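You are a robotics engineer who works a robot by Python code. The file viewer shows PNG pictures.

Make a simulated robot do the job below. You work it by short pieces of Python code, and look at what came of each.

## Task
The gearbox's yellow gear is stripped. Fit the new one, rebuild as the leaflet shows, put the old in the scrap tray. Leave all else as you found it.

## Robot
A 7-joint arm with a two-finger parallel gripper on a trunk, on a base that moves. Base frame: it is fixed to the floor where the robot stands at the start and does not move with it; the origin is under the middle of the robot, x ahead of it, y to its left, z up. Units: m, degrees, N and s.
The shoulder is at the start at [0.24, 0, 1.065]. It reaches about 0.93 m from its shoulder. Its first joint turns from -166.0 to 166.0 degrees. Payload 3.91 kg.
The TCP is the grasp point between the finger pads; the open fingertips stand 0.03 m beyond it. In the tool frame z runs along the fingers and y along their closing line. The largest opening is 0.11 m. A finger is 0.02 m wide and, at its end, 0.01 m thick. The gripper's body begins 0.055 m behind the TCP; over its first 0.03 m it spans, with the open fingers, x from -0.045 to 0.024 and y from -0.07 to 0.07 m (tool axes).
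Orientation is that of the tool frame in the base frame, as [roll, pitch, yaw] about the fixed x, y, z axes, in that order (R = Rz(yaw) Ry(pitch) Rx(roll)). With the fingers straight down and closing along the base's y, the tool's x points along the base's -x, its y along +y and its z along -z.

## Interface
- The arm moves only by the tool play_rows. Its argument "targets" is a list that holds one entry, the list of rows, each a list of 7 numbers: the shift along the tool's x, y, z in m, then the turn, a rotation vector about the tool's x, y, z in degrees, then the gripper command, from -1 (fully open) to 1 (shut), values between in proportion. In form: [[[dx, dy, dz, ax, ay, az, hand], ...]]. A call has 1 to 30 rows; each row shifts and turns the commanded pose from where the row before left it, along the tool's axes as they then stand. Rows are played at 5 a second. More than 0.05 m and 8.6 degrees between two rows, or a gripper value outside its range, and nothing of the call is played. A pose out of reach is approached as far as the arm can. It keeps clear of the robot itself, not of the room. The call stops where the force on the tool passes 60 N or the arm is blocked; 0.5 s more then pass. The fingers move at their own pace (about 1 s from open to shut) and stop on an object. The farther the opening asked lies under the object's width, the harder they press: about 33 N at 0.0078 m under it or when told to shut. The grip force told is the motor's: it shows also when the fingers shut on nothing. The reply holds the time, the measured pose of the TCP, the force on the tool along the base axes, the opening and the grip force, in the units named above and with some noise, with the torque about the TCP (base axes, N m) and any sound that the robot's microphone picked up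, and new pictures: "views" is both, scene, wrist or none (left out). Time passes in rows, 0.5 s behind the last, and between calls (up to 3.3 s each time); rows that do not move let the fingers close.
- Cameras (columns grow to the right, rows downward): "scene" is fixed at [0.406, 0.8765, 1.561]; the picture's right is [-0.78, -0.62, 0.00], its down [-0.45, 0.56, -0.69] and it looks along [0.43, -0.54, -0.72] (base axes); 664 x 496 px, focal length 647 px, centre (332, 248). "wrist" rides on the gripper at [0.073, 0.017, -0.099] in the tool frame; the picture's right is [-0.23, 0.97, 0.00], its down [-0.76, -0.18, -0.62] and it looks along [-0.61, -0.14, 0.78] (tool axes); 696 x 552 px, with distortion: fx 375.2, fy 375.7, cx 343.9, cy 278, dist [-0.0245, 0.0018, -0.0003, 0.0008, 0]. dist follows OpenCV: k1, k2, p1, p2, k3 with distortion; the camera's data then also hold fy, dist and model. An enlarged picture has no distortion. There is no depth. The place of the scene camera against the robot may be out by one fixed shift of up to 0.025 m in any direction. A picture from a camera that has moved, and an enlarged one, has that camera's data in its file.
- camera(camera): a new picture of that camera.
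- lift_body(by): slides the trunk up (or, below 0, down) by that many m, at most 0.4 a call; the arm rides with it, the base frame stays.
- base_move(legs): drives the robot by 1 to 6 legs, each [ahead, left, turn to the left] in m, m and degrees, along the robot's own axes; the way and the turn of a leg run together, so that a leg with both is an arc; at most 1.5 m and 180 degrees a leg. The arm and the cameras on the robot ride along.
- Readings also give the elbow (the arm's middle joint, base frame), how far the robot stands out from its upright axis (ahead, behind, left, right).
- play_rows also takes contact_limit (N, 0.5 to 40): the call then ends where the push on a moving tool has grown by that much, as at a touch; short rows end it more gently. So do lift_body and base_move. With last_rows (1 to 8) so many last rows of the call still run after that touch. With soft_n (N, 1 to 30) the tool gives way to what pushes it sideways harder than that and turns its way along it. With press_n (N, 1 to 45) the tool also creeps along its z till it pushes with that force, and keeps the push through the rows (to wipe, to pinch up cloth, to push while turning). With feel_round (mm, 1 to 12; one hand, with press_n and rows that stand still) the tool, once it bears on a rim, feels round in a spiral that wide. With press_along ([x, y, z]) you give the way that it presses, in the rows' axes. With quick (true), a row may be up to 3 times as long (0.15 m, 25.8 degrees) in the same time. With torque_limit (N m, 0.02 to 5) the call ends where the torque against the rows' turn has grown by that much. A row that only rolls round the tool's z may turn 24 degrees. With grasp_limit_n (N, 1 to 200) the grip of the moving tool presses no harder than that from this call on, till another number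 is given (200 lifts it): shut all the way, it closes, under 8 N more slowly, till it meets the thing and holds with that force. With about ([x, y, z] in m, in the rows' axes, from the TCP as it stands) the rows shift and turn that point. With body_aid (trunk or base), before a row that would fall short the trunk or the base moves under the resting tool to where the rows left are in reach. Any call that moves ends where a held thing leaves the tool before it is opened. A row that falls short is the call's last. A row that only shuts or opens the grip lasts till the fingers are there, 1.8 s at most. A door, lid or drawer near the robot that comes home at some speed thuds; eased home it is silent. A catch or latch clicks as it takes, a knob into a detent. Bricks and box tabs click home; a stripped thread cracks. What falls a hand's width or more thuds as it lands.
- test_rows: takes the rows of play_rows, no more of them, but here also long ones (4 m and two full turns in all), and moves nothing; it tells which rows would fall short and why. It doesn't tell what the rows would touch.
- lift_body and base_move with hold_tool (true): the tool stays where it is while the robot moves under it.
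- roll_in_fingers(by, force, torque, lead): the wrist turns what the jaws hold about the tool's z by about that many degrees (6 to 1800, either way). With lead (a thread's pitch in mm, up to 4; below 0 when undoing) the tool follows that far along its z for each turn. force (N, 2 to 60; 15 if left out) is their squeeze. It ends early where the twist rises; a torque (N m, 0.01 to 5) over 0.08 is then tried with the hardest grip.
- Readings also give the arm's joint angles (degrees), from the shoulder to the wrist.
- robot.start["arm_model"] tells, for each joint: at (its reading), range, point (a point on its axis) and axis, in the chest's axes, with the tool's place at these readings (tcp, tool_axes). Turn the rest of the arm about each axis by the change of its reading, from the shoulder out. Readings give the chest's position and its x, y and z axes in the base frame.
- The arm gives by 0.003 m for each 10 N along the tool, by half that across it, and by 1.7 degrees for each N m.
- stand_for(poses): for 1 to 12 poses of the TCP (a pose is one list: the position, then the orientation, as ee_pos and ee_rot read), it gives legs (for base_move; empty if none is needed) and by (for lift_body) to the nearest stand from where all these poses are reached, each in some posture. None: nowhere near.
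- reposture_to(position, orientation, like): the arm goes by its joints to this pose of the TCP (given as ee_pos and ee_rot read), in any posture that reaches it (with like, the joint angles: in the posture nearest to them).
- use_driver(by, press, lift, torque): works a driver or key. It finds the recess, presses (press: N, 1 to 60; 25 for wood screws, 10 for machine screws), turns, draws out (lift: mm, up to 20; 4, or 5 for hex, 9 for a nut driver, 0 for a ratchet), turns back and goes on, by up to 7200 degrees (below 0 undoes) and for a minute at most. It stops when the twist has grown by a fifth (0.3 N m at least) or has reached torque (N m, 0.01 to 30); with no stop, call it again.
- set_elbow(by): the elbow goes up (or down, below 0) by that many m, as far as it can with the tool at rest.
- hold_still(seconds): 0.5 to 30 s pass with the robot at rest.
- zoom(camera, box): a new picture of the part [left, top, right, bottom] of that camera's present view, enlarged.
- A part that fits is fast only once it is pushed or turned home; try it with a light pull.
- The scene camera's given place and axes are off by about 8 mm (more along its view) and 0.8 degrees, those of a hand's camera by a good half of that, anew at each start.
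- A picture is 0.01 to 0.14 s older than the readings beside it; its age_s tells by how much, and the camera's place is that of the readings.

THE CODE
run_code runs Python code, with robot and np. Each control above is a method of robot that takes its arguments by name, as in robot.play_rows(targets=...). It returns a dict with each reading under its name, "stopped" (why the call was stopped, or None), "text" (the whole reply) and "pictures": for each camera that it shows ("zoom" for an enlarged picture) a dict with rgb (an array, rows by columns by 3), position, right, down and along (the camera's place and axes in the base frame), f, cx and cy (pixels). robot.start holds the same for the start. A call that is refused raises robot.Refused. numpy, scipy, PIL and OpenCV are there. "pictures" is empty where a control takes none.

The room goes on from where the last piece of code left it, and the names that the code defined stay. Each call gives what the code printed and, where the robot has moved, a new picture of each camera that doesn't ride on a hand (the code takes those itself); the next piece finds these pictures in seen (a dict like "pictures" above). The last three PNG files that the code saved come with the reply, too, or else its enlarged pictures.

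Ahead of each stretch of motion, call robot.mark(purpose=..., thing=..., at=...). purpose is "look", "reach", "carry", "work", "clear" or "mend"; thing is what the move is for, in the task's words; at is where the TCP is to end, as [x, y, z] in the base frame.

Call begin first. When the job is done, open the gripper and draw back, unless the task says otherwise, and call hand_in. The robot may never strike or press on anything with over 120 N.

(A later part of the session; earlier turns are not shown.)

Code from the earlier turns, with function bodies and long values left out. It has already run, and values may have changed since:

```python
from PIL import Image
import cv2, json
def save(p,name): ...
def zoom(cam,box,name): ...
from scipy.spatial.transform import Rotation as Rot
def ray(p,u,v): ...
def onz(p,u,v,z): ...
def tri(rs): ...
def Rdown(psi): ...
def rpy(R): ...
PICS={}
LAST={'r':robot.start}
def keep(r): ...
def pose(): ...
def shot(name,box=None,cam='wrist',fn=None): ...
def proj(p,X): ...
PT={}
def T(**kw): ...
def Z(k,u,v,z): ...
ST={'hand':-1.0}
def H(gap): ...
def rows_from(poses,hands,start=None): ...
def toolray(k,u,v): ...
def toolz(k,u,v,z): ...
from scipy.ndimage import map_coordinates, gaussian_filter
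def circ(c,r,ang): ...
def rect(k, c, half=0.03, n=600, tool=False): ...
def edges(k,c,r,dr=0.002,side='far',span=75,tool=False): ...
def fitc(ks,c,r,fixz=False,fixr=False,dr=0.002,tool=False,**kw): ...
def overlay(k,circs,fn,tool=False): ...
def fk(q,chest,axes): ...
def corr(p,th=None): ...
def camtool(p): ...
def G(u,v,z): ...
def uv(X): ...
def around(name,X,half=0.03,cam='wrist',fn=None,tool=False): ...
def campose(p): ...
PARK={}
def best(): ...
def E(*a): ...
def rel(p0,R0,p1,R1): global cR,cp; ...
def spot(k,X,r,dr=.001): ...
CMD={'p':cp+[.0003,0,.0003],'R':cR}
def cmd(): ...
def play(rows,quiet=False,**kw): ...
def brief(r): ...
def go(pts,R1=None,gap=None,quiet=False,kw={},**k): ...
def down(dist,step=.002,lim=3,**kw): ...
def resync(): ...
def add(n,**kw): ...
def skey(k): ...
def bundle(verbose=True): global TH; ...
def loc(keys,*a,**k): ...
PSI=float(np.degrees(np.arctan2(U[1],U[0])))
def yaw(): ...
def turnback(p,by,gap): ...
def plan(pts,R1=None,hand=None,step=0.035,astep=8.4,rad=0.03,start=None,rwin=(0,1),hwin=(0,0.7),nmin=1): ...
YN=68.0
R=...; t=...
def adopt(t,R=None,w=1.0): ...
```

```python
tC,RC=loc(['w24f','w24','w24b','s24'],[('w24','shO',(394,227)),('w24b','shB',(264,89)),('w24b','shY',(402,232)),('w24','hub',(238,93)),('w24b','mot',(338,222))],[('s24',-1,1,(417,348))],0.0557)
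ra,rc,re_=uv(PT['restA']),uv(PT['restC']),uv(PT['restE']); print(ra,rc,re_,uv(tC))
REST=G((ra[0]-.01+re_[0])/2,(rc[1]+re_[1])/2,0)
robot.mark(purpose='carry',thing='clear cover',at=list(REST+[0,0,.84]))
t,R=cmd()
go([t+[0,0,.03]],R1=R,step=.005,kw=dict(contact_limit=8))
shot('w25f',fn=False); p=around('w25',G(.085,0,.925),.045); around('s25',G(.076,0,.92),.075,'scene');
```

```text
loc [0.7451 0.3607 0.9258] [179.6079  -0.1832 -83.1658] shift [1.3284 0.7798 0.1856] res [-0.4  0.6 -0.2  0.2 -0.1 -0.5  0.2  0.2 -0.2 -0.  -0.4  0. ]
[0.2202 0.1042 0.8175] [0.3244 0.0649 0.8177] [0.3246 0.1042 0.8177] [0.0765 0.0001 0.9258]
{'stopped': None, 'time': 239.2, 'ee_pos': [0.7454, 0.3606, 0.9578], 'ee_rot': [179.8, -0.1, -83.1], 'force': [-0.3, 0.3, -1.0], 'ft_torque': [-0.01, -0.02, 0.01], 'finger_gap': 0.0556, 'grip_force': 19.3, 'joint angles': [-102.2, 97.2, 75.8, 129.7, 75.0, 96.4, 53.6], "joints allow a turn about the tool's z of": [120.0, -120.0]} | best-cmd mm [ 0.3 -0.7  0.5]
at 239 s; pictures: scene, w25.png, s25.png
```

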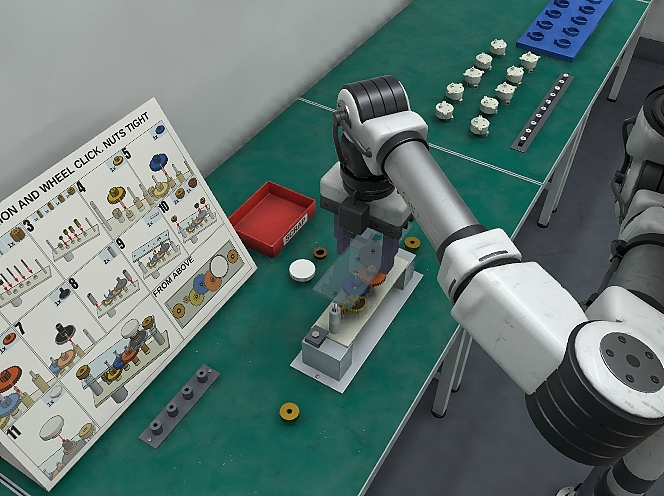

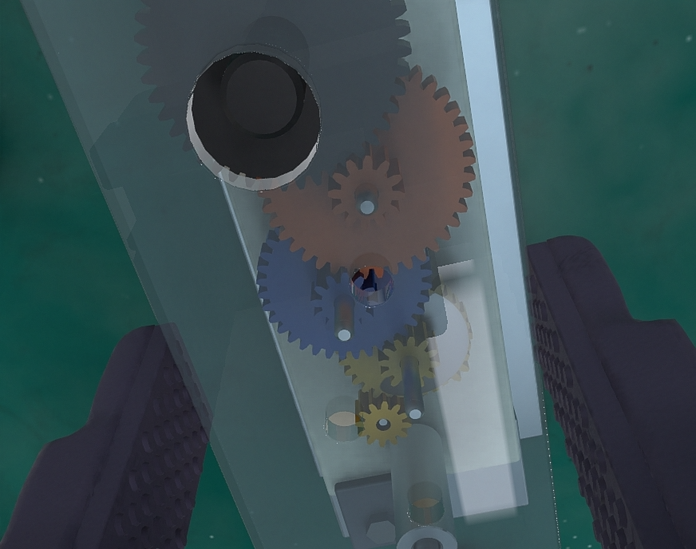

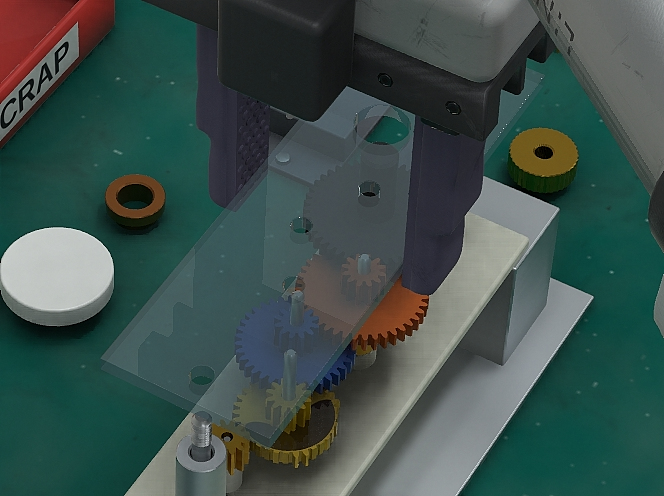

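```python
for i,(x,h) in enumerate([(.039,.02),(.013,.02),(-.02,.025)]): around('wcov%d'%i,[x,0,.02],h,tool=True,fn=False)
t,R=cmd()
go([t+[0,0,.02],REST+[0,0,.976],REST+[0,0,.848]],rad=.04)
r=down(.014,.002,2.5)
shot('w26f'); around('s26',REST+[0,0,.82],.09,'scene');
```

```text
{'stopped': None, 'time': 242.5, 'ee_pos': [0.8529, 0.1804, 0.8501], 'ee_rot': [179.6, -0.1, -83.2], 'force': [-0.2, 0.2, -1.2], 'ft_torque': [0.02, 0.02, 0.01], 'finger_gap': 0.0556, 'grip_force': 19.4, 'joint angles': [-66.7, 97.5, 95.1, 124.7, 86.3, 81.6, 25.5], "joints allow a turn about the tool's z of": [140.0, -200.0]} | best-cmd mm [ 1.1 -0.3  1.2]
{'stopped': "stopped in row 6: the force on the tool changed by as much as was asked; the commanded pose now lies on the row's line, as far along as the tool got", 'time': 244.2, 'ee_pos': [0.8521, 0.1812, 0.8412], 'ee_rot': [179.6, -0.2, -83.2], 'force': [0.6, -0.7, 0.3], 'ft_torque': [-0.02, 0.02, -0.03], 'finger_gap': 0.0556, 'grip_force': 19.2, 'joint angles': [-66.5, 97.1, 96.1, 124.8, 87.3, 81.0, 25.2], "joints allow a turn about the tool's z of": [140.0, -200.0]} | best-cmd mm [-0. -0.  0.]
at 244 s; pictures: scene, w26f.png, s26.png
```

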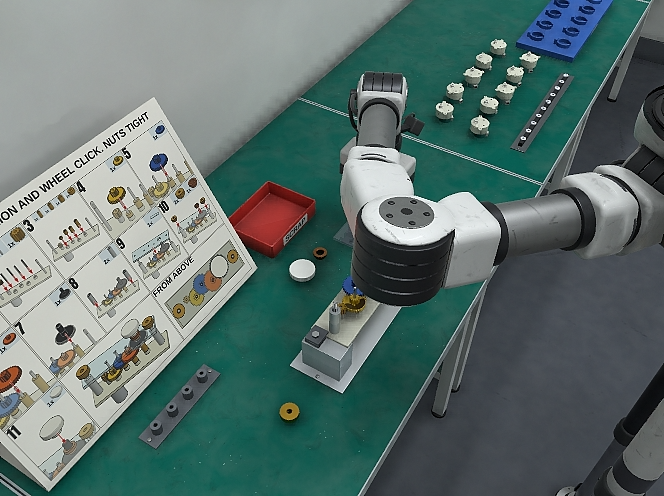

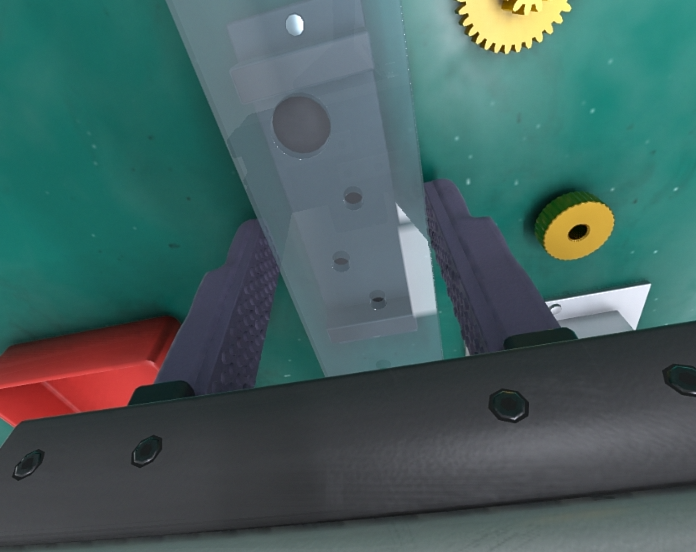

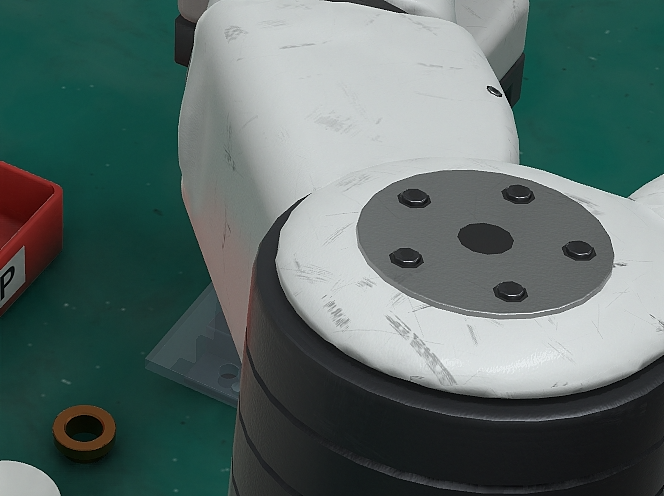

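```python
PARK['cover']=cmd()[0]; CMD['R']=E(179.72,-.14,-83.14)
robot.mark(purpose='clear',thing='clear cover',at=list(REST+[0,0,.97]))
r=play([[0,0,0,0,0,0,H(0.070)]],quiet=True); shot('wpark_cover',fn=False)
HB=np.r_[PT['hub'][:2],0]
robot.mark(purpose='reach',thing='black gear',at=list(HB+[0,0,.935]))
t,R=cmd()
go([np.r_[t[:2],0.982],HB+[0,0,.982],HB+[0,0,.958]],gap=.034,rad=0.04,hwin=(.3,.85))
shot('w27f',fn=False); around('w27',G(.095,0,.90),.045); around('s27',G(.085,0,.895),.045,'scene'); around('w27b',PT['studF'],.025,fn=False); around('w27c',G(.045,0,.89),.03);
```

```text
{'stopped': None, 'time': 247.7, 'ee_pos': [0.7558, 0.3222, 0.9587], 'ee_rot': [180.0, 0.1, -83.2], 'force': [0.7, 0.6, -0.6], 'ft_torque': [0.0, 0.04, 0.0], 'finger_gap': 0.0333, 'grip_force': 0.1, 'joint angles': [-97.7, 98.9, 75.6, 132.0, 73.7, 94.6, 46.8], "joints allow a turn about the tool's z of": [130.0, -100.0]} | best-cmd mm [ 0.4 -0.9  0.4]
at 248 s; pictures: scene, w27.png, s27.png, w27c.png
```

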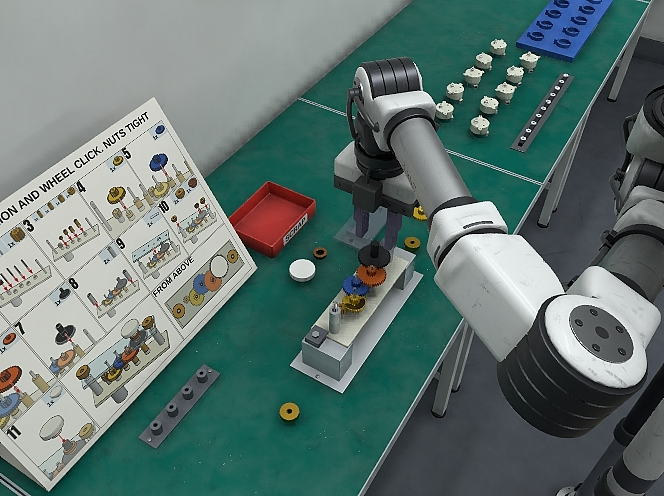

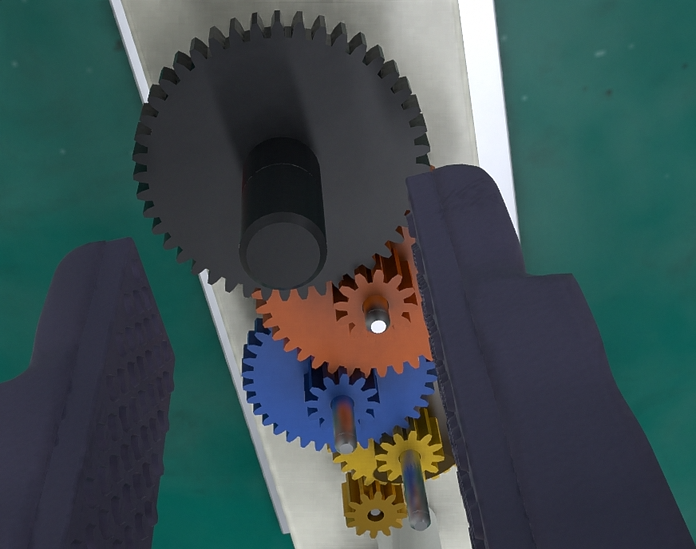

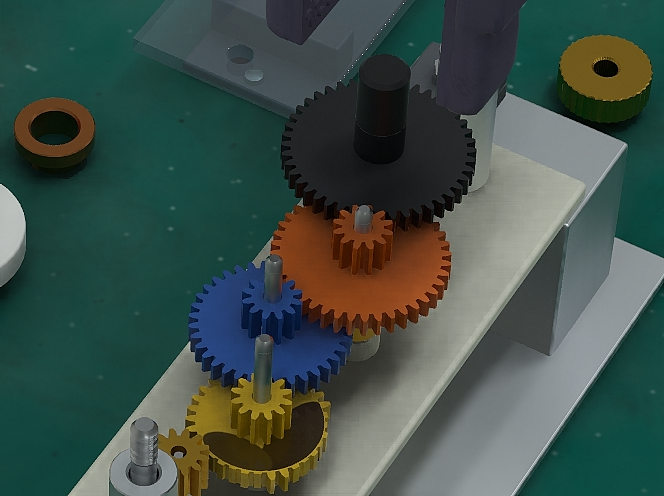

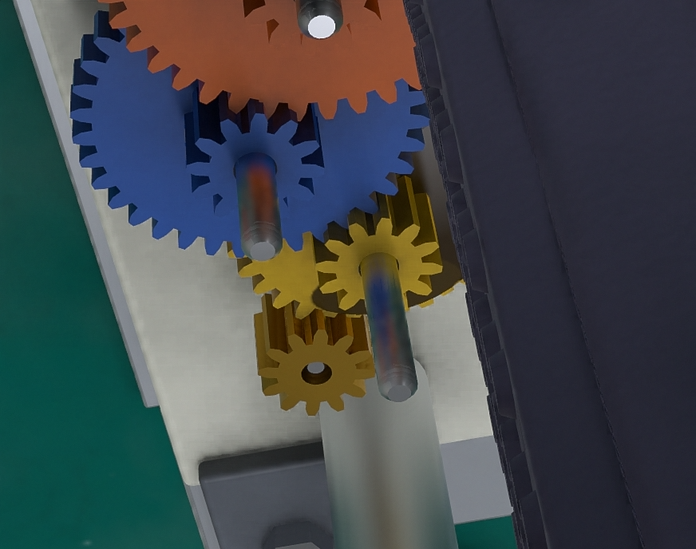

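```python
t,R=loc(['w27f','w27','w27b','w27c','s27'],[('w27c','shO',(321.5,26)),('w27c','shB',(263,250)),('w27c','shY',(399,391)),('w27','hub',(282.5,255)),('w27c','mot',(317,372)),('w27b','studF',spot('w27b',PT['studF'],.002))])
from scipy.optimize import minimize
def outline(N):
    rp=N/2; prof=[(rp-1.15,1.0 if N>20 else .85),(rp-.5,.85 if N>20 else .8),(rp,.68),(rp+.5,.48),(rp+.95,.27)]
    P=[];Nn=[]
    for (r0,w0),(r1,w1) in zip(prof[:-1],prof[1:]):
        for f in (.25,.75):
            for s in(1,-1):
                P.append((r0+(r1-r0)*f,s*(w0+(w1-w0)*f))); n=np.array([w0-w1,s*(r1-r0)]); Nn.append(n/np.linalg.norm(n))
    P+=[(rp+.97,.1),(rp+.97,-.1)];Nn+=[(1,0),(1,0)]
    a=np.pi/N; P+=[((rp-1.25)*np.cos(a),(rp-1.25)*np.sin(a))]*2; Nn+=[(np.cos(a),np.sin(a))]*2
    P=np.array(P)@[1,1j];Nn=np.array(Nn,float)@[1,1j]; w=np.exp(2j*np.pi*np.arange(N)/N)[:,None]
    return (P*w).ravel()*1e-3,(Nn*w).ravel()
def gpts(v,P,k,tool):
    z=P*np.exp(1j*v[3]); X=np.stack([v[0]+z.real,v[1]+z.imag,np.full(len(z),v[2])],-1)
    if tool: t,Rt=camtool(PICS[k]); X=X@Rt.T+t
    return X
def gearfit(ks,c,N,tool=False,free='xy',rng=.0012,zr=.003,fn=None):
    P,Nn=outline(N); D=[]
    for k in ks:
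        q=corr(PICS[k]); X=gpts(np.r_[c,0],np.zeros(1),k,tool)[0]; ppm=q['f']/np.linalg.norm(X-q['position'])*1e-3
        D.append((k,q,gaussian_filter(np.sqrt(np.asarray(q['rgb']).astype(np.float32)),(max(.6,.09*ppm),)*2+(0,))))
    def sc(v):
        s=0
        for k,q,im in D:
            a=proj(q,gpts(v,np.r_[P+Nn*.00017,P-Nn*.00017],k,tool)).astype(np.float32)
            x=cv2.remap(im,a[None,:,0],a[None,:,1],cv2.INTER_LINEAR,borderMode=cv2.BORDER_REPLICATE)[0]; s+=np.sqrt(np.linalg.norm(x[:len(P)]-x[len(P):],axis=1)+.1).mean()
        return s/len(D)
    g=np.arange(-rng,rng+1e-9,.0004) if 'x' in free else [0]; gz=np.arange(-zr,zr+1e-9,.0005) if 'z' in free else [0]
    cand=sorted([(-sc(v),tuple(v)) for v in (np.array([c[0]+x,c[1]+y,c[2]+z,ph]) for x in g for y in g for z in gz for ph in np.arange(10)*2*np.pi/N/10)])[:4]
    m=np.array(['x' in free,'x' in free,'z' in free,True]); u=np.array([1e-3,1e-3,1e-3,2/N])[m]; out=[]
    for _,v0 in cand:
        def mk(d): v=np.array(v0); v[m]+=d*u; return v
        s=minimize(lambda d:-sc(mk(d)),np.zeros(m.sum()),method='Nelder-Mead',options=dict(initial_simplex=np.r_[np.zeros((1,m.sum())),np.eye(m.sum())*.2],xatol=.005,fatol=1e-5)); out.append((s.fun,tuple(mk(s.x))))
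    f,v=min(out); v=np.array(v)
    if fn:
        k,q,_=D[0]; im=np.asarray(q['rgb']).astype(np.uint8).copy()
        for a,b in proj(q,gpts(v,P,k,tool)):
            if 0<=a<im.shape[1]-1 and 0<=b<im.shape[0]-1: im[int(round(b)),int(round(a))]=(255,0,255)
        Image.fromarray(im).save(fn)
    return v[:3],round(float(np.degrees(v[3])%(360/N)),2),round(-float(f),3)
GE={}
for n,sh,z,N,k in [('K','hub',.900,44,'w27'),('O','shO',.892,40,'w27'),('Op','shO',.902,12,'w27'),('B','shB',.885,36,'w27c'),('Bp','shB',.895,12,'w27c'),('Y','shY',.878,32,'w27c'),('Yp','shY',.888,12,'w27c'),('M','mot',.881,12,'w27c')]:
    c,ph,f=gearfit([k,'s27'],np.r_[PT[sh][:2],z],N,free='z'); c,ph,f=gearfit([k,'s27'],c,N,free='xyz',rng=0,zr=0,fn='o%s.png'%n if n in('K','O','Bp') else None); GE[n]=(c,ph); print(n,c,ph,f,np.round((c-PT[sh])[:2]*1e3,2))
```

```text
spot w27b [0.7548 0.2863 0.9189] 0.00246 0.112
loc [0.7547 0.3218 0.9582] [179.8848   0.0417 -83.2067] shift [-0.1715 -0.1122 -0.212 ] res [ 0.6 -0.1  0.2 -0.   0.3  0.   1.2 -0.  -0.  -0.3 -2.   0.4]
K [0.7548 0.3227 0.8989] 3.29 1.484 [ 0.3  -0.16]
O [0.7418 0.3473 0.892 ] 2.38 1.185 [0.24 0.01]
Op [0.7418 0.3472 0.9009] 21.87 1.734 [ 0.26 -0.1 ]
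B [0.7488 0.3724 0.8851] 1.89 1.418 [0.2  0.01]
Bp [0.7488 0.3723 0.894 ] 21.72 1.632 [ 0.16 -0.04]
Y [0.7363 0.3928 0.8781] 1.15 1.045 [ 0.17 -0.04]
Yp [0.7362 0.3927 0.8871] 21.93 1.989 [ 0.15 -0.07]
M [0.7438 0.4133 0.8813] 21.96 1.538 [0.1  0.02]
at 248 s; pictures: oK.png, oO.png, oBp.png
```

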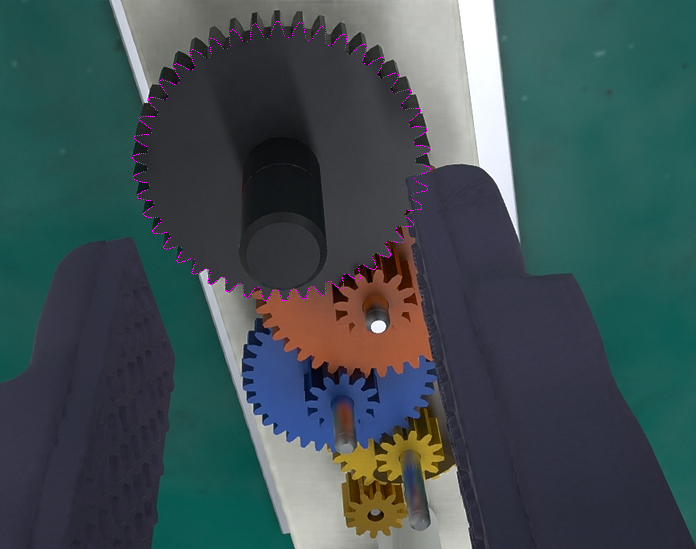

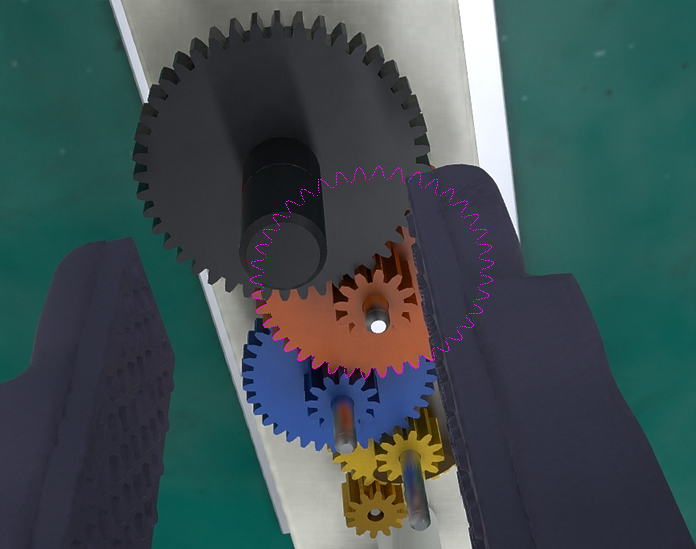

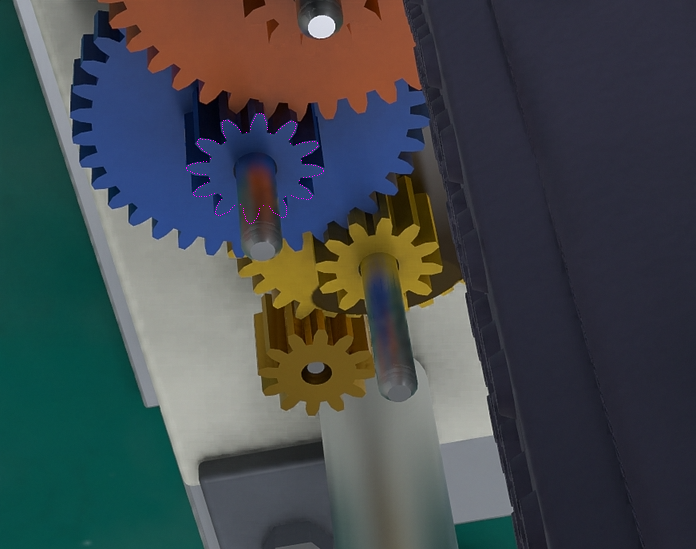

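```python
print(t-CMD['p']); adopt(t,None,.7)
go([HB+[0.0002,0,.935]],gap=.022,step=.012,quiet=True)
around('w28',[0,0,.03],.035,tool=True,fn=False); zt=best()[0][2]
c,ph,f=gearfit(['w28'],[0,0,zt-.899],44,tool=True,rng=.002); print(c,ph,f)
r=play([[c[0],c[1],0,0,0,0,H(.018)],[0,0,0,0,0,0,1.0]],grasp_limit_n=20)
around('w29',[0,0,.03],.035,tool=True,fn=False); print(gearfit(['w29'],[0,0,zt-.899],44,tool=True))
robot.mark(purpose='carry',thing='black gear',at=list(G(0.04,0.118,0.845)))
t,R=cmd()
go([t+[0,0,.03]],R1=R,step=.005,kw=dict(contact_limit=8))
around('w30',[0,0,.03],.035,tool=True); around('s30',G(.1,0,.905),.045,'scene'); print(gearfit(['w30'],[0,0,zt-.899],44,tool=True))
```

```text
[ 0.0002 -0.001   0.0002]
[0.0015 0.0004 0.0363] 2.71 0.854
{'stopped': None, 'time': 249.8, 'ee_pos': [0.7544, 0.321, 0.9359], 'ee_rot': [179.9, 0.0, -83.1], 'force': [0.0, 0.8, 1.0], 'ft_torque': [0.02, -0.02, 0.02], 'finger_gap': 0.0113, 'grip_force': 19.2, 'joint angles': [-97.7, 97.4, 79.0, 133.2, 77.0, 93.0, 46.2], "joints allow a turn about the tool's z of": [120.0, -130.0]} | best-cmd mm [-0.2 -0.4  0.1]
(array([-0.0001, -0.0002,  0.0363]), 4.53, 0.902)
{'stopped': None, 'time': 252.1, 'ee_pos': [0.7547, 0.3207, 0.965], 'ee_rot': [179.9, 0.0, -83.1], 'force': [-0.1, 0.5, -0.6], 'ft_torque': [0.0, 0.0, -0.02], 'finger_gap': 0.0113, 'grip_force': 20.3, 'joint angles': [-97.6, 99.4, 74.6, 131.8, 72.6, 95.1, 46.7], "joints allow a turn about the tool's z of": [130.0, -90.0]} | best-cmd mm [-0.  -0.7 -0.1]
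(array([-0.0001, -0.0001,  0.0363]), 4.52, 0.951)
at 252 s; pictures: scene, w30.png, s30.png
```

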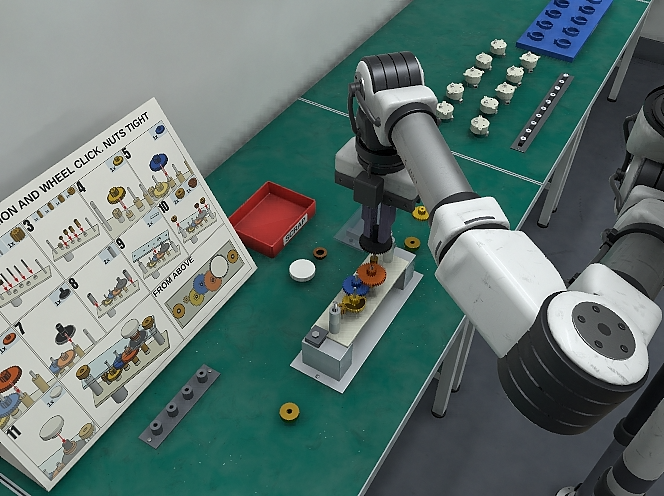

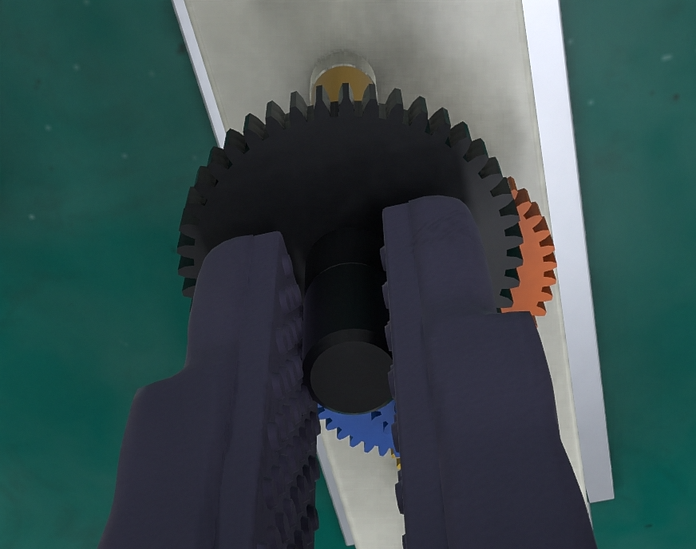

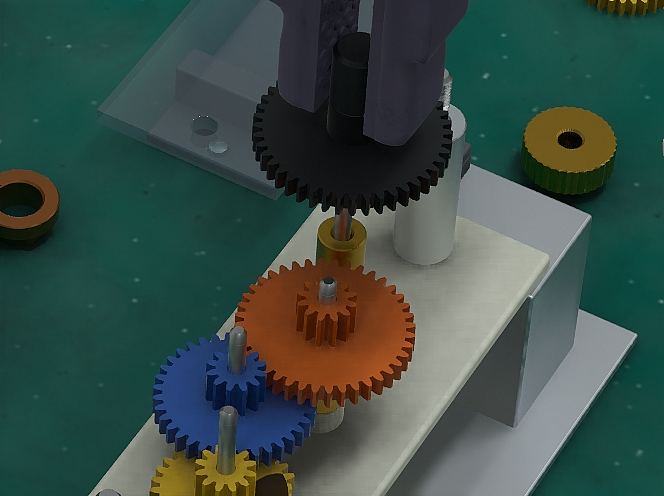

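```python
t,R=cmd()
go([t+[0,0,.014]],R1=R,step=.008,quiet=True)
around('s31',G(.1,0,.905),.045,'scene'); around('w31',G(.115,0,.9),.03)
print(proj(corr(PICS['s31']),HB+[0,0,.907]))
```

```text
[[345.0981 195.0706]]
at 253 s; pictures: scene, s31.png, w31.png
```

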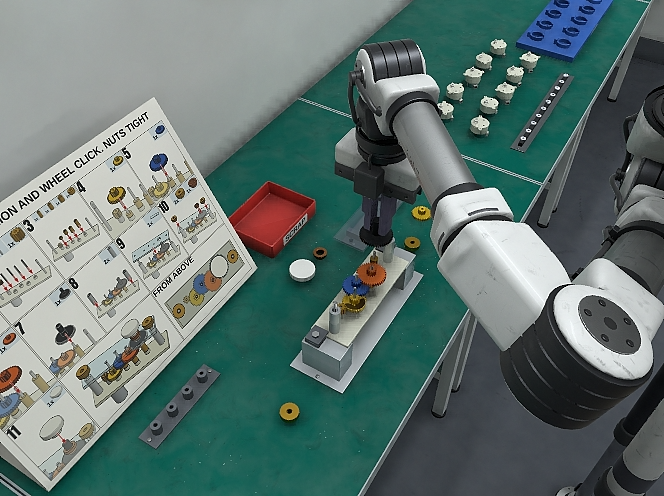

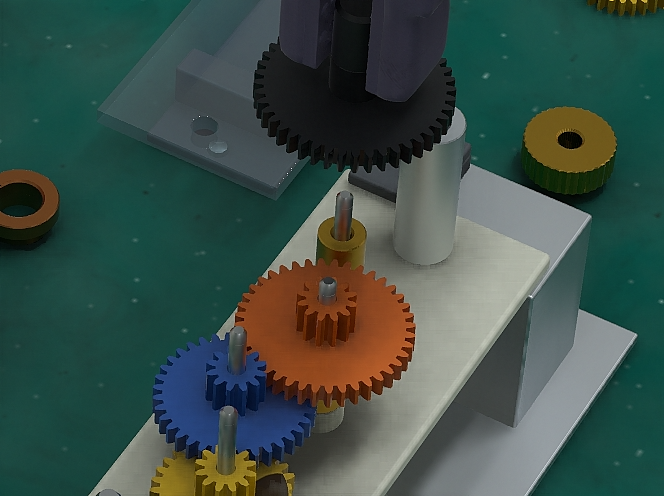

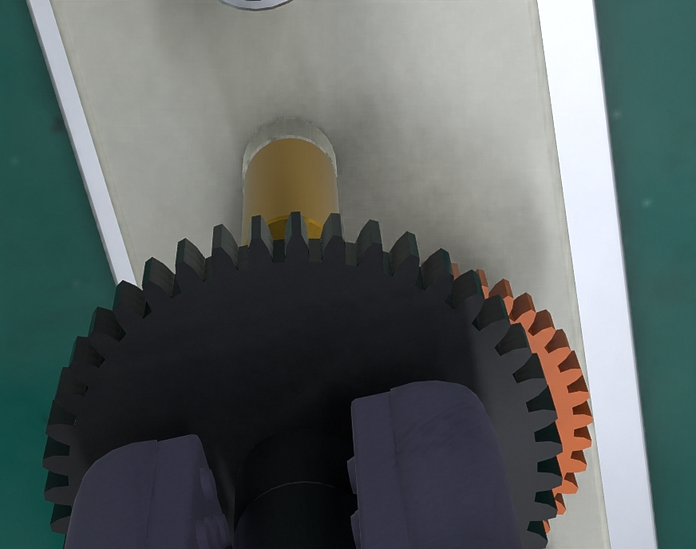

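```python
def park(name,label,u,v,ztouch,opengap,zc):
    t,R=cmd()
    go([G(u,v,zc),G(u,v,ztouch+.007)] if abs(t[2]-zc)<.004 else [np.r_[t[:2],zc],G(u,v,zc),G(u,v,ztouch+.007)],rad=.045,quiet=True)
    assert not LAST['r']['stopped']
    r=down(.012,.002,2.5); assert r['stopped']
    PARK[name]=cmd()[0]
    robot.mark(purpose='clear',thing=label,at=list(G(u,v,0.96)))
    play([[0,0,0,0,0,0,H(opengap)]],quiet=True); around('wpark_'+name,[0,0,.028],.035,tool=True,fn=False)
park('K','black gear',0.04,0.118,.8443,.026,.979)
SO=np.r_[PT['shO'][:2],0]; SB=np.r_[PT['shB'][:2],0]; SY=np.r_[PT['shY'][:2],0]
robot.mark(purpose='reach',thing='orange gear',at=list(SO+[0,0,.9205]))
t,R=cmd()
go([np.r_[t[:2],0.965],SO+[0,0,.965],SO+[0,0,.932]],rad=0.045)
around('w32',G(.095,0,.90),.04); around('s32',G(.085,0,.895),.045,'scene'); zt=best()[0][2]
print(gearfit(['w32'],[0,0,zt-.901],12,tool=True,rng=.0024),gearfit(['w32'],[0,0,zt-.892],40,tool=True,rng=.0024))
```

```text
{'stopped': "stopped in row 6: the force on the tool changed by as much as was asked; the commanded pose now lies on the row's line, as far along as the tool got", 'time': 257.2, 'ee_pos': [0.8571, 0.4111, 0.8435], 'ee_rot': [-179.7, 0.1, -83.1], 'force': [0.1, 0.3, 0.7], 'ft_torque': [-0.04, 0.03, -0.01], 'finger_gap': 0.0112, 'grip_force': 19.4, 'joint angles': [-87.8, 90.7, 92.4, 109.0, 90.3, 87.4, 61.6], "joints allow a turn about the tool's z of": [110.0, -230.0]} | best-cmd mm [-0.3 -0.   0. ]
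{'stopped': None, 'time': 260.5, 'ee_pos': [0.7397, 0.3464, 0.9323], 'ee_rot': [-179.7, 0.2, -83.1], 'force': [-0.2, 0.5, 1.0], 'ft_torque': [0.01, 0.01, 0.02], 'finger_gap': 0.026, 'grip_force': 0.0, 'joint angles': [-102.6, 97.0, 79.3, 133.4, 77.8, 92.8, 51.0], "joints allow a turn about the tool's z of": [120.0, -140.0]} | best-cmd mm [-1.7 -1.6 -0.5]
(array([-0.0006, -0.0019,  0.0305]), 15.01, 1.466) (array([-0.0006, -0.0018,  0.0395]), 4.43, 1.289)
at 261 s; pictures: scene, w32.png, s32.png
```

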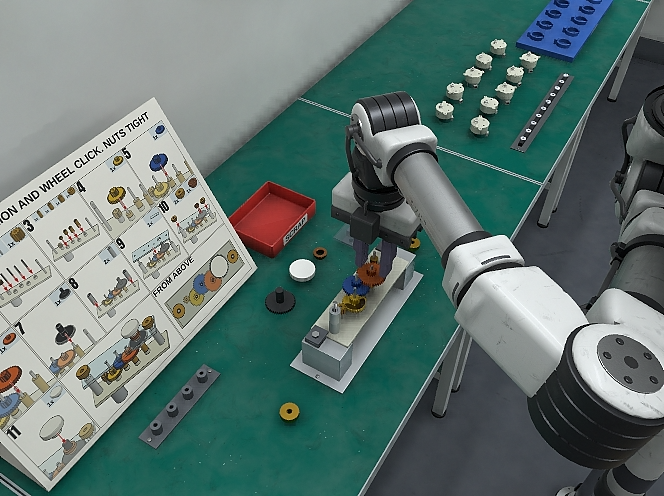

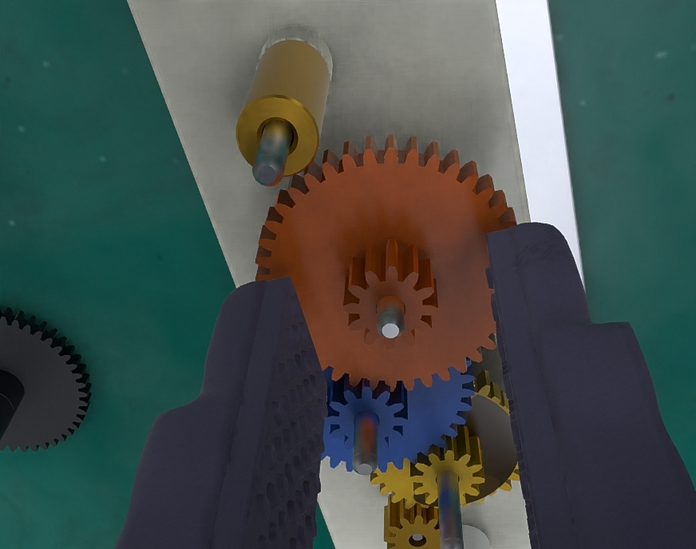

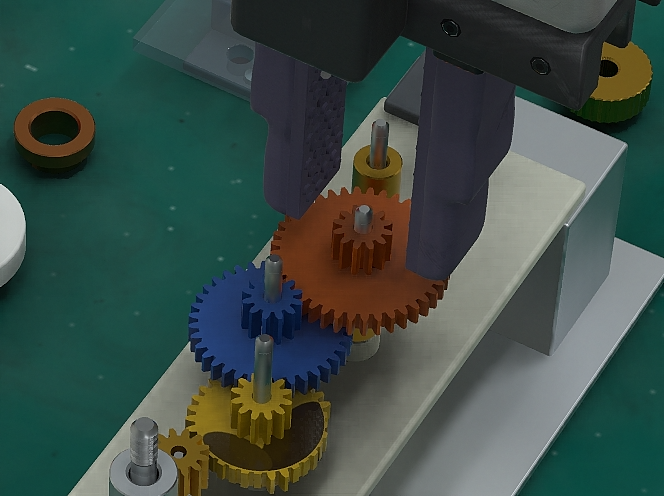

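```python
t,R=loc(['w32','s32'],[('w32','shO',(390,330)),('w32','shB',(365.5,468)),('w32','mot',(417.5,540))],[('s32',-1,1,(407,271)),('s32',1,-1,(341,176)),('s32',-1,-1,(299,220))],.026)
print(T(w32=(266,174),s32=(381,123),s31=(345,194))); PT['shK']=T(w32=(266,174),s32=(381,123),s31=(345,194))[0]
d=R.T@(SO+[0,0,.9205]-t); print(d)
def shift(d,n,gap=None,**kw):
    w=np.diff((lambda t:0.3*t+0.7*(3*t*t-2*t**3))(np.arange(n+1)/n)); h=ST['hand'] if gap is None else H(gap)
    return play([list(np.array(d)*x)+[0,0,0,h] for x in w],**kw)
def grab_gear(tag,ztop,N,label,dest,lift):
    around(tag+'a',[0,0,.025],.035,tool=True,fn=False); zt=best()[0][2]
    c,ph,f=gearfit([tag+'a'],[0,0,zt-ztop],N,tool=True,rng=.002); print('before',c,ph,f)
    pre=[[c[0]*.8,c[1]*.8,0,0,0,0,H(.018)]] if np.hypot(c[0],c[1])>.0007 else []
    r=play(pre+[[0,0,0,0,0,0,1.0]],grasp_limit_n=20)
    assert .011<r['finger_gap']<.015
    robot.mark(purpose='carry',thing=label,at=list(dest))
    t,R=cmd(); go([t+[0,0,lift]],R1=R,step=.005,kw=dict(contact_limit=8))
    around(tag+'b',[0,0,.025],.035,tool=True); around(tag+'s',G(.075,0,.905),.05,'scene'); print('held',gearfit([tag+'b'],[0,0,zt-ztop],N,tool=True))
shift(d,3,.022)
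grab_gear('w33',.892,40,'orange gear',G(-.018,.118,.836),.042)
```

```text
loc [0.7396 0.3466 0.9311] [-179.7413    0.1296  -83.1563] shift [-0.2108  0.8865 -0.4398] res [-0.1  0.1 -1.2  0.8 -0.3  0.1 -1.1 -0.1 -0.8 -3.4 -0.4  1.5]
(array([0.7546, 0.3227, 0.907 ]), array([0.07, 0.07, 0.11]))
[-0.0005 -0.0019  0.0106]
{'stopped': None, 'time': 261.4, 'ee_pos': [0.7415, 0.3489, 0.9216], 'ee_rot': [-179.8, 0.1, -83.1], 'force': [0.2, -0.2, 0.7], 'ft_torque': [0.02, 0.03, 0.0], 'finger_gap': 0.0222, 'grip_force': 0.1, 'joint angles': [-102.3, 96.4, 81.0, 133.2, 79.4, 92.1, 51.3], "joints allow a turn about the tool's z of": [120.0, -160.0]} | best-cmd mm [-1.9  0.4  0. ]
before [0.0006 0.0009 0.0294] 4.41 1.092
{'stopped': None, 'time': 262.9, 'ee_pos': [0.7417, 0.3484, 0.9209], 'ee_rot': [-179.8, 0.1, -83.1], 'force': [-0.8, 0.0, -0.2], 'ft_torque': [0.04, -0.01, -0.01], 'finger_gap': 0.0103, 'grip_force': 18.1, 'joint angles': [-102.4, 96.4, 81.0, 133.3, 79.3, 92.1, 51.2], "joints allow a turn about the tool's z of": [120.0, -160.0]} | best-cmd mm [-1.7  0.1  0.1]
Traceback (most recent call last):
  File "code57", line 18, in <module>
    grab_gear('w33',.892,40,'orange gear',G(-.018,.118,.836),.042)
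    ~~~~~~~~~^^^^^^^^^^^^^^^^^^^^^^^^^^^^^^^^^^^^^^^^^^^^^^^^^^^^^
  File "code57", line 13, in grab_gear
    assert .011<r['finger_gap']<.015
           ^^^^^^^^^^^^^^^^^^^^^^^^^
AssertionError
at 263 s; pictures: scene, 334_zoom.png
```

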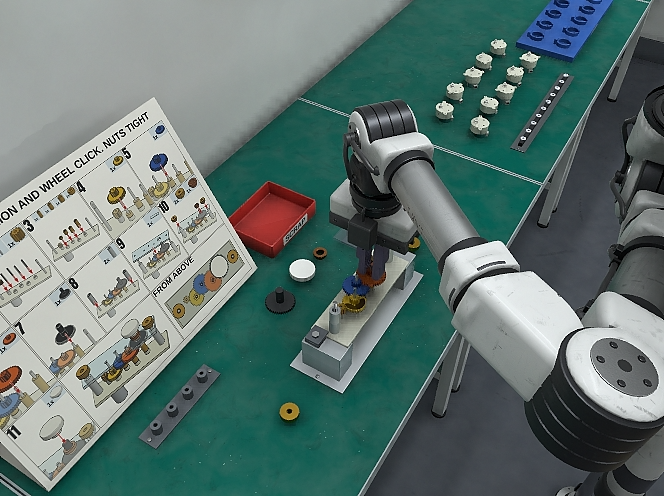

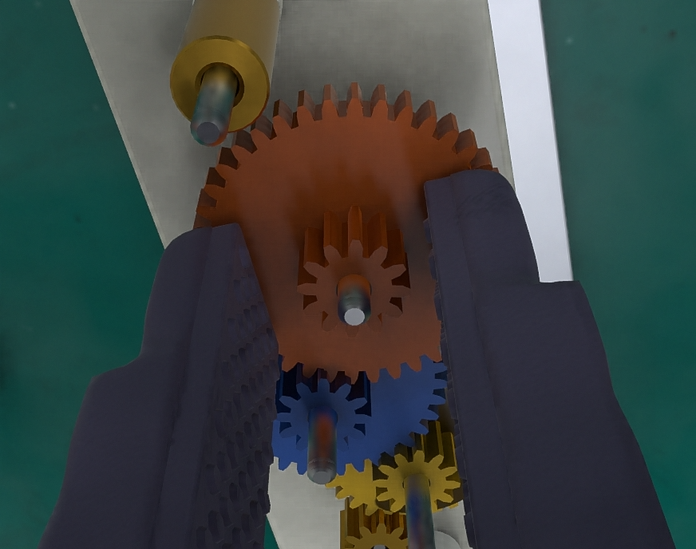

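```python
around('w34',[0,0,.025],.03,tool=True); around('s34',G(.085,0,.895),.045,'scene'); zt=best()[0][2]
print(gearfit(['w34'],[0,0,zt-.892],40,tool=True))
```

```text
(array([-0.    , -0.0001,  0.0295]), 4.27, 1.133)
at 263 s; pictures: w34.png, s34.png
```

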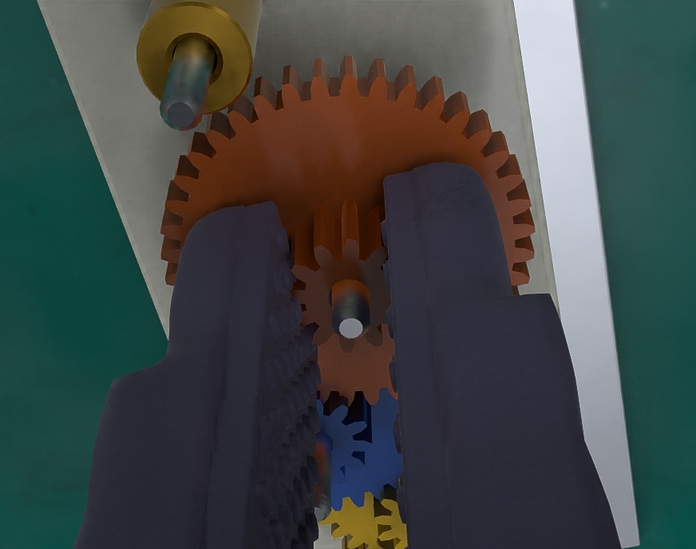

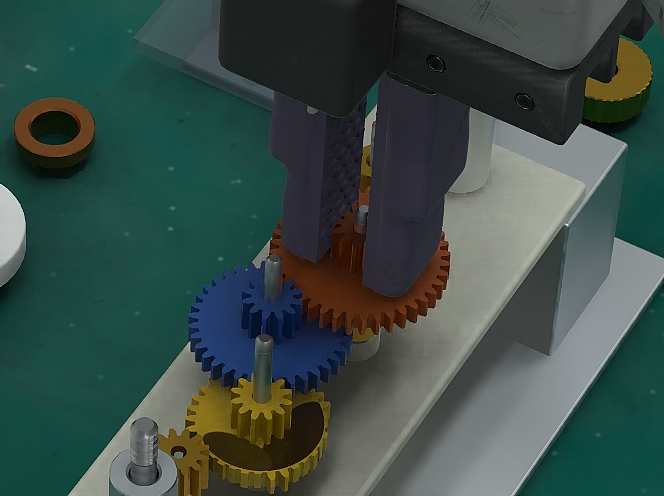

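```python
def lift_gear(tag,ztop,N,label,dest,lift):
    zt=best()[0][2]
    robot.mark(purpose='carry',thing=label,at=list(dest))
    t,R=cmd(); go([t+[0,0,lift]],R1=R,step=.005,kw=dict(contact_limit=8))
    around(tag+'b',[0,0,.025],.035,tool=True); around(tag+'s',G(.075,0,.905),.05,'scene'); print('held',gearfit([tag+'b'],[0,0,zt-ztop],N,tool=True))
def grab_gear(tag,ztop,N):
    around(tag+'a',[0,0,.025],.035,tool=True,fn=False); zt=best()[0][2]
    c,ph,f=gearfit([tag+'a'],[0,0,zt-ztop],N,tool=True,rng=.002); print('before',c,ph,f)
    pre=[[c[0]*.8,c[1]*.8,0,0,0,0,H(.018)]] if np.hypot(c[0],c[1])>.0007 else []
    r=play(pre+[[0,0,0,0,0,0,1.0]],grasp_limit_n=20)
    assert .009<r['finger_gap']<.015
lift_gear('w35',.892,40,'orange gear',G(-.018,.118,.837),.042)
```

```text
{'stopped': None, 'time': 265.6, 'ee_pos': [0.7427, 0.3474, 0.9631], 'ee_rot': [-179.7, 0.1, -83.1], 'force': [0.3, 0.8, -0.1], 'ft_torque': [-0.02, 0.01, 0.02], 'finger_gap': 0.0103, 'grip_force': 17.8, 'joint angles': [-102.0, 99.2, 74.9, 131.4, 73.3, 95.0, 51.5], "joints allow a turn about the tool's z of": [120.0, -100.0]} | best-cmd mm [ 0.3 -0.   0.2]
held (array([ 0.    , -0.0001,  0.0295]), 4.27, 1.151)
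at 266 s; pictures: scene, w35b.png, w35s.png
```

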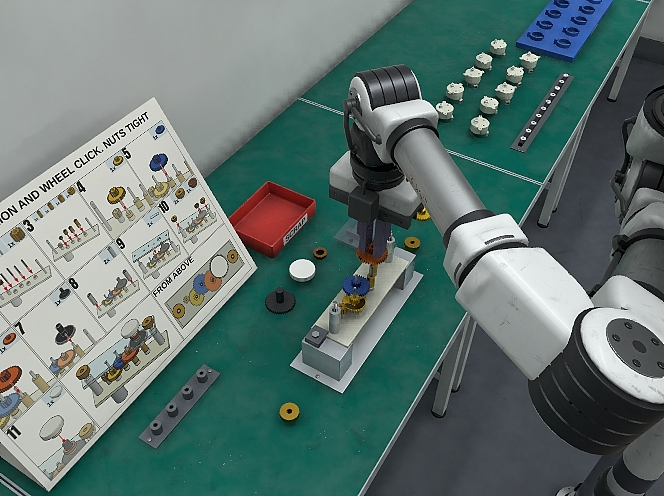

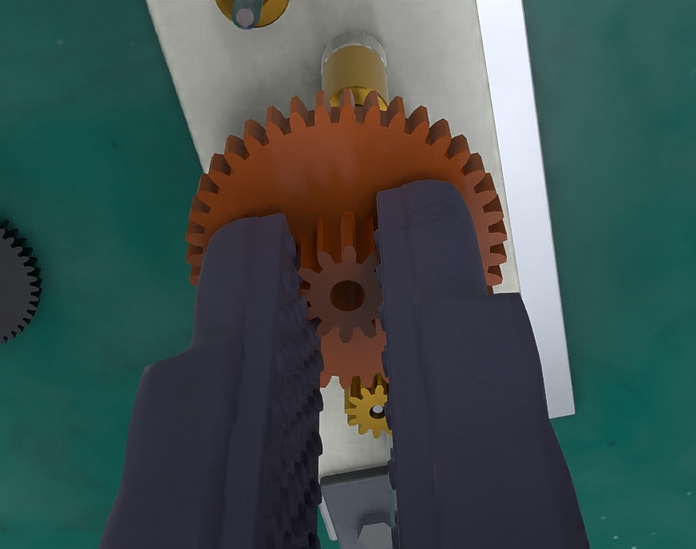

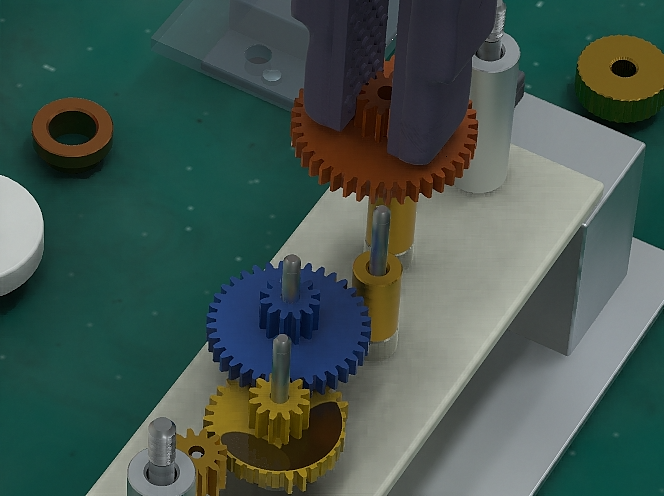

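```python
CMD['R']=E(-179.85,.08,-83.1)
park('O','orange gear',-.016,0.118,.8368,.026,.963)
robot.mark(purpose='reach',thing='blue gear',at=list(SB+[0,0,.9138]))
t,R=cmd()
go([np.r_[t[:2],0.958],SB+[0,0,.958],SB+[0,0,.926]],rad=0.045)
around('w36',G(.07,0,.895),.04); around('s36',G(.07,0,.895),.045,'scene'); zt=best()[0][2]
print(gearfit(['w36'],[0,0,zt-.894],12,tool=True,rng=.0024),gearfit(['w36'],[0,0,zt-.885],36,tool=True,rng=.0024))
```

```text
{'stopped': "stopped in row 6: the force on the tool changed by as much as was asked; the commanded pose now lies on the row's line, as far along as the tool got", 'time': 270.0, 'ee_pos': [0.8517, 0.4674, 0.8358], 'ee_rot': [-179.8, 0.1, -83.1], 'force': [-1.1, 0.4, -0.2], 'ft_torque': [0.01, -0.02, 0.01], 'finger_gap': 0.0103, 'grip_force': 17.6, 'joint angles': [-90.7, 90.0, 92.3, 103.1, 90.7, 87.7, 70.4], "joints allow a turn about the tool's z of": [100.0, -240.0]} | best-cmd mm [0.  0.7 0. ]
{'stopped': None, 'time': 273.3, 'ee_pos': [0.7488, 0.3715, 0.9297], 'ee_rot': [-179.8, 0.2, -83.1], 'force': [-0.9, 1.0, -1.4], 'ft_torque': [0.02, 0.01, -0.01], 'finger_gap': 0.0262, 'grip_force': 0.1, 'joint angles': [-103.1, 97.2, 80.2, 129.4, 78.4, 92.9, 55.6], "joints allow a turn about the tool's z of": [110.0, -160.0]} | best-cmd mm [-0.3 -0.9  3.1]
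(array([-0.0004, -0.    ,  0.0351]), 15.09, 1.43) (array([-0.0005, -0.0001,  0.0441]), 5.09, 1.391)
at 273 s; pictures: scene, w36.png, s36.png
```

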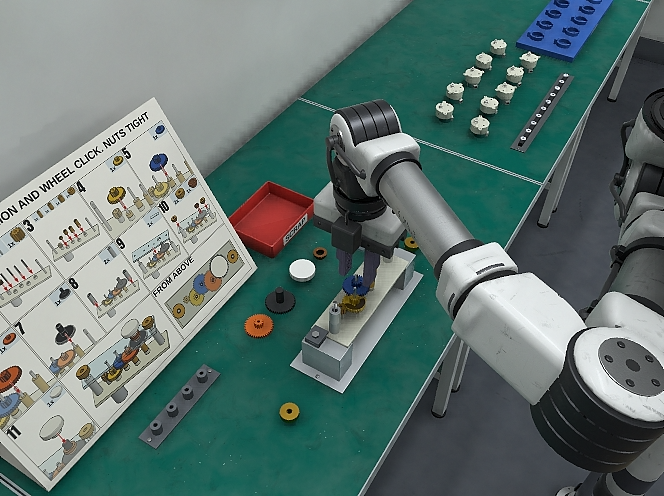

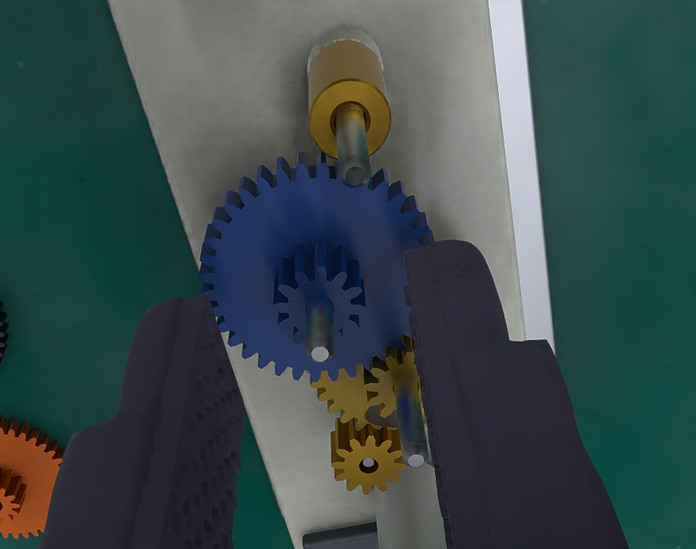

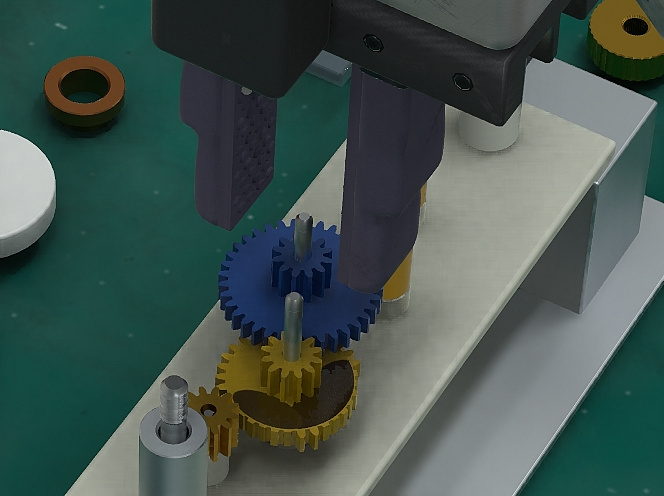

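```python
t,R=loc(['w36','s36'],[('w36','shO',(354.5,174)),('w36','shB',(320,354)),('w36','shY',(416,460)),('w36','mot',(368.5,465))],[('s36',-1,1,(339,283)),('s36',1,-1,(274,180)),('s36',-1,-1,(231,229))],.026)
print(t-CMD['p']); adopt(t,None,.9)
go([SB+[0,0,.9140]],gap=.022,step=.008)
grab_gear('w37',.885,36)
lift_gear('w37',.885,36,'blue gear',G(-.068,.118,.837),.048)
```

```text
loc [0.7486 0.3716 0.9292] [-179.8372    0.153   -83.0796] shift [0.2697 0.1755 0.1006] res [ 0.3  0.9 -0.2 -0.3 -0.4 -0.3 -0.3  0.1 -0.8 -1.  -0.2 -0.9 -0.2  1.8]
[-0.0001 -0.0007  0.0032]
{'stopped': None, 'time': 274.1, 'ee_pos': [0.7482, 0.3713, 0.9125], 'ee_rot': [-179.7, 0.1, -83.1], 'force': [1.5, -0.7, 1.7], 'ft_torque': [-0.01, -0.02, 0.03], 'finger_gap': 0.0232, 'grip_force': 0.0, 'joint angles': [-103.2, 95.5, 83.6, 130.1, 81.8, 91.3, 55.5], "joints allow a turn about the tool's z of": [110.0, -200.0]} | best-cmd mm [-0.8 -0.5 -1.7]
before [ 0.0006 -0.      0.0273] 5.03 1.066
{'stopped': None, 'time': 275.4, 'ee_pos': [0.7481, 0.3717, 0.9127], 'ee_rot': [179.9, -0.1, -83.1], 'force': [0.4, -0.9, -0.2], 'mean force': [0.2, 0.04, 0.34], 'ft_torque': [-0.02, 0.02, 0.03], 'finger_gap': 0.0102, 'grip_force': 18.9, 'joint angles': [-103.1, 95.5, 83.6, 129.9, 81.5, 91.4, 55.7], "joints allow a turn about the tool's z of": [110.0, -200.0]} | best-cmd mm [-0.  -0.3 -1.5]
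{'stopped': None, 'time': 278.6, 'ee_pos': [0.7493, 0.3738, 0.9602], 'ee_rot': [179.8, -0.1, -83.1], 'force': [-0.2, 0.2, 0.0], 'ft_torque': [-0.01, 0.0, 0.0], 'finger_gap': 0.0102, 'grip_force': 18.7, 'joint angles': [-102.9, 98.7, 77.2, 128.0, 75.1, 94.7, 56.2], "joints allow a turn about the tool's z of": [120.0, -110.0]} | best-cmd mm [ 0.4  1.1 -2. ]
held (array([ 0.0009, -0.    ,  0.0275]), 5.44, 1.124)
at 279 s; pictures: scene, w37b.png, w37s.png
```

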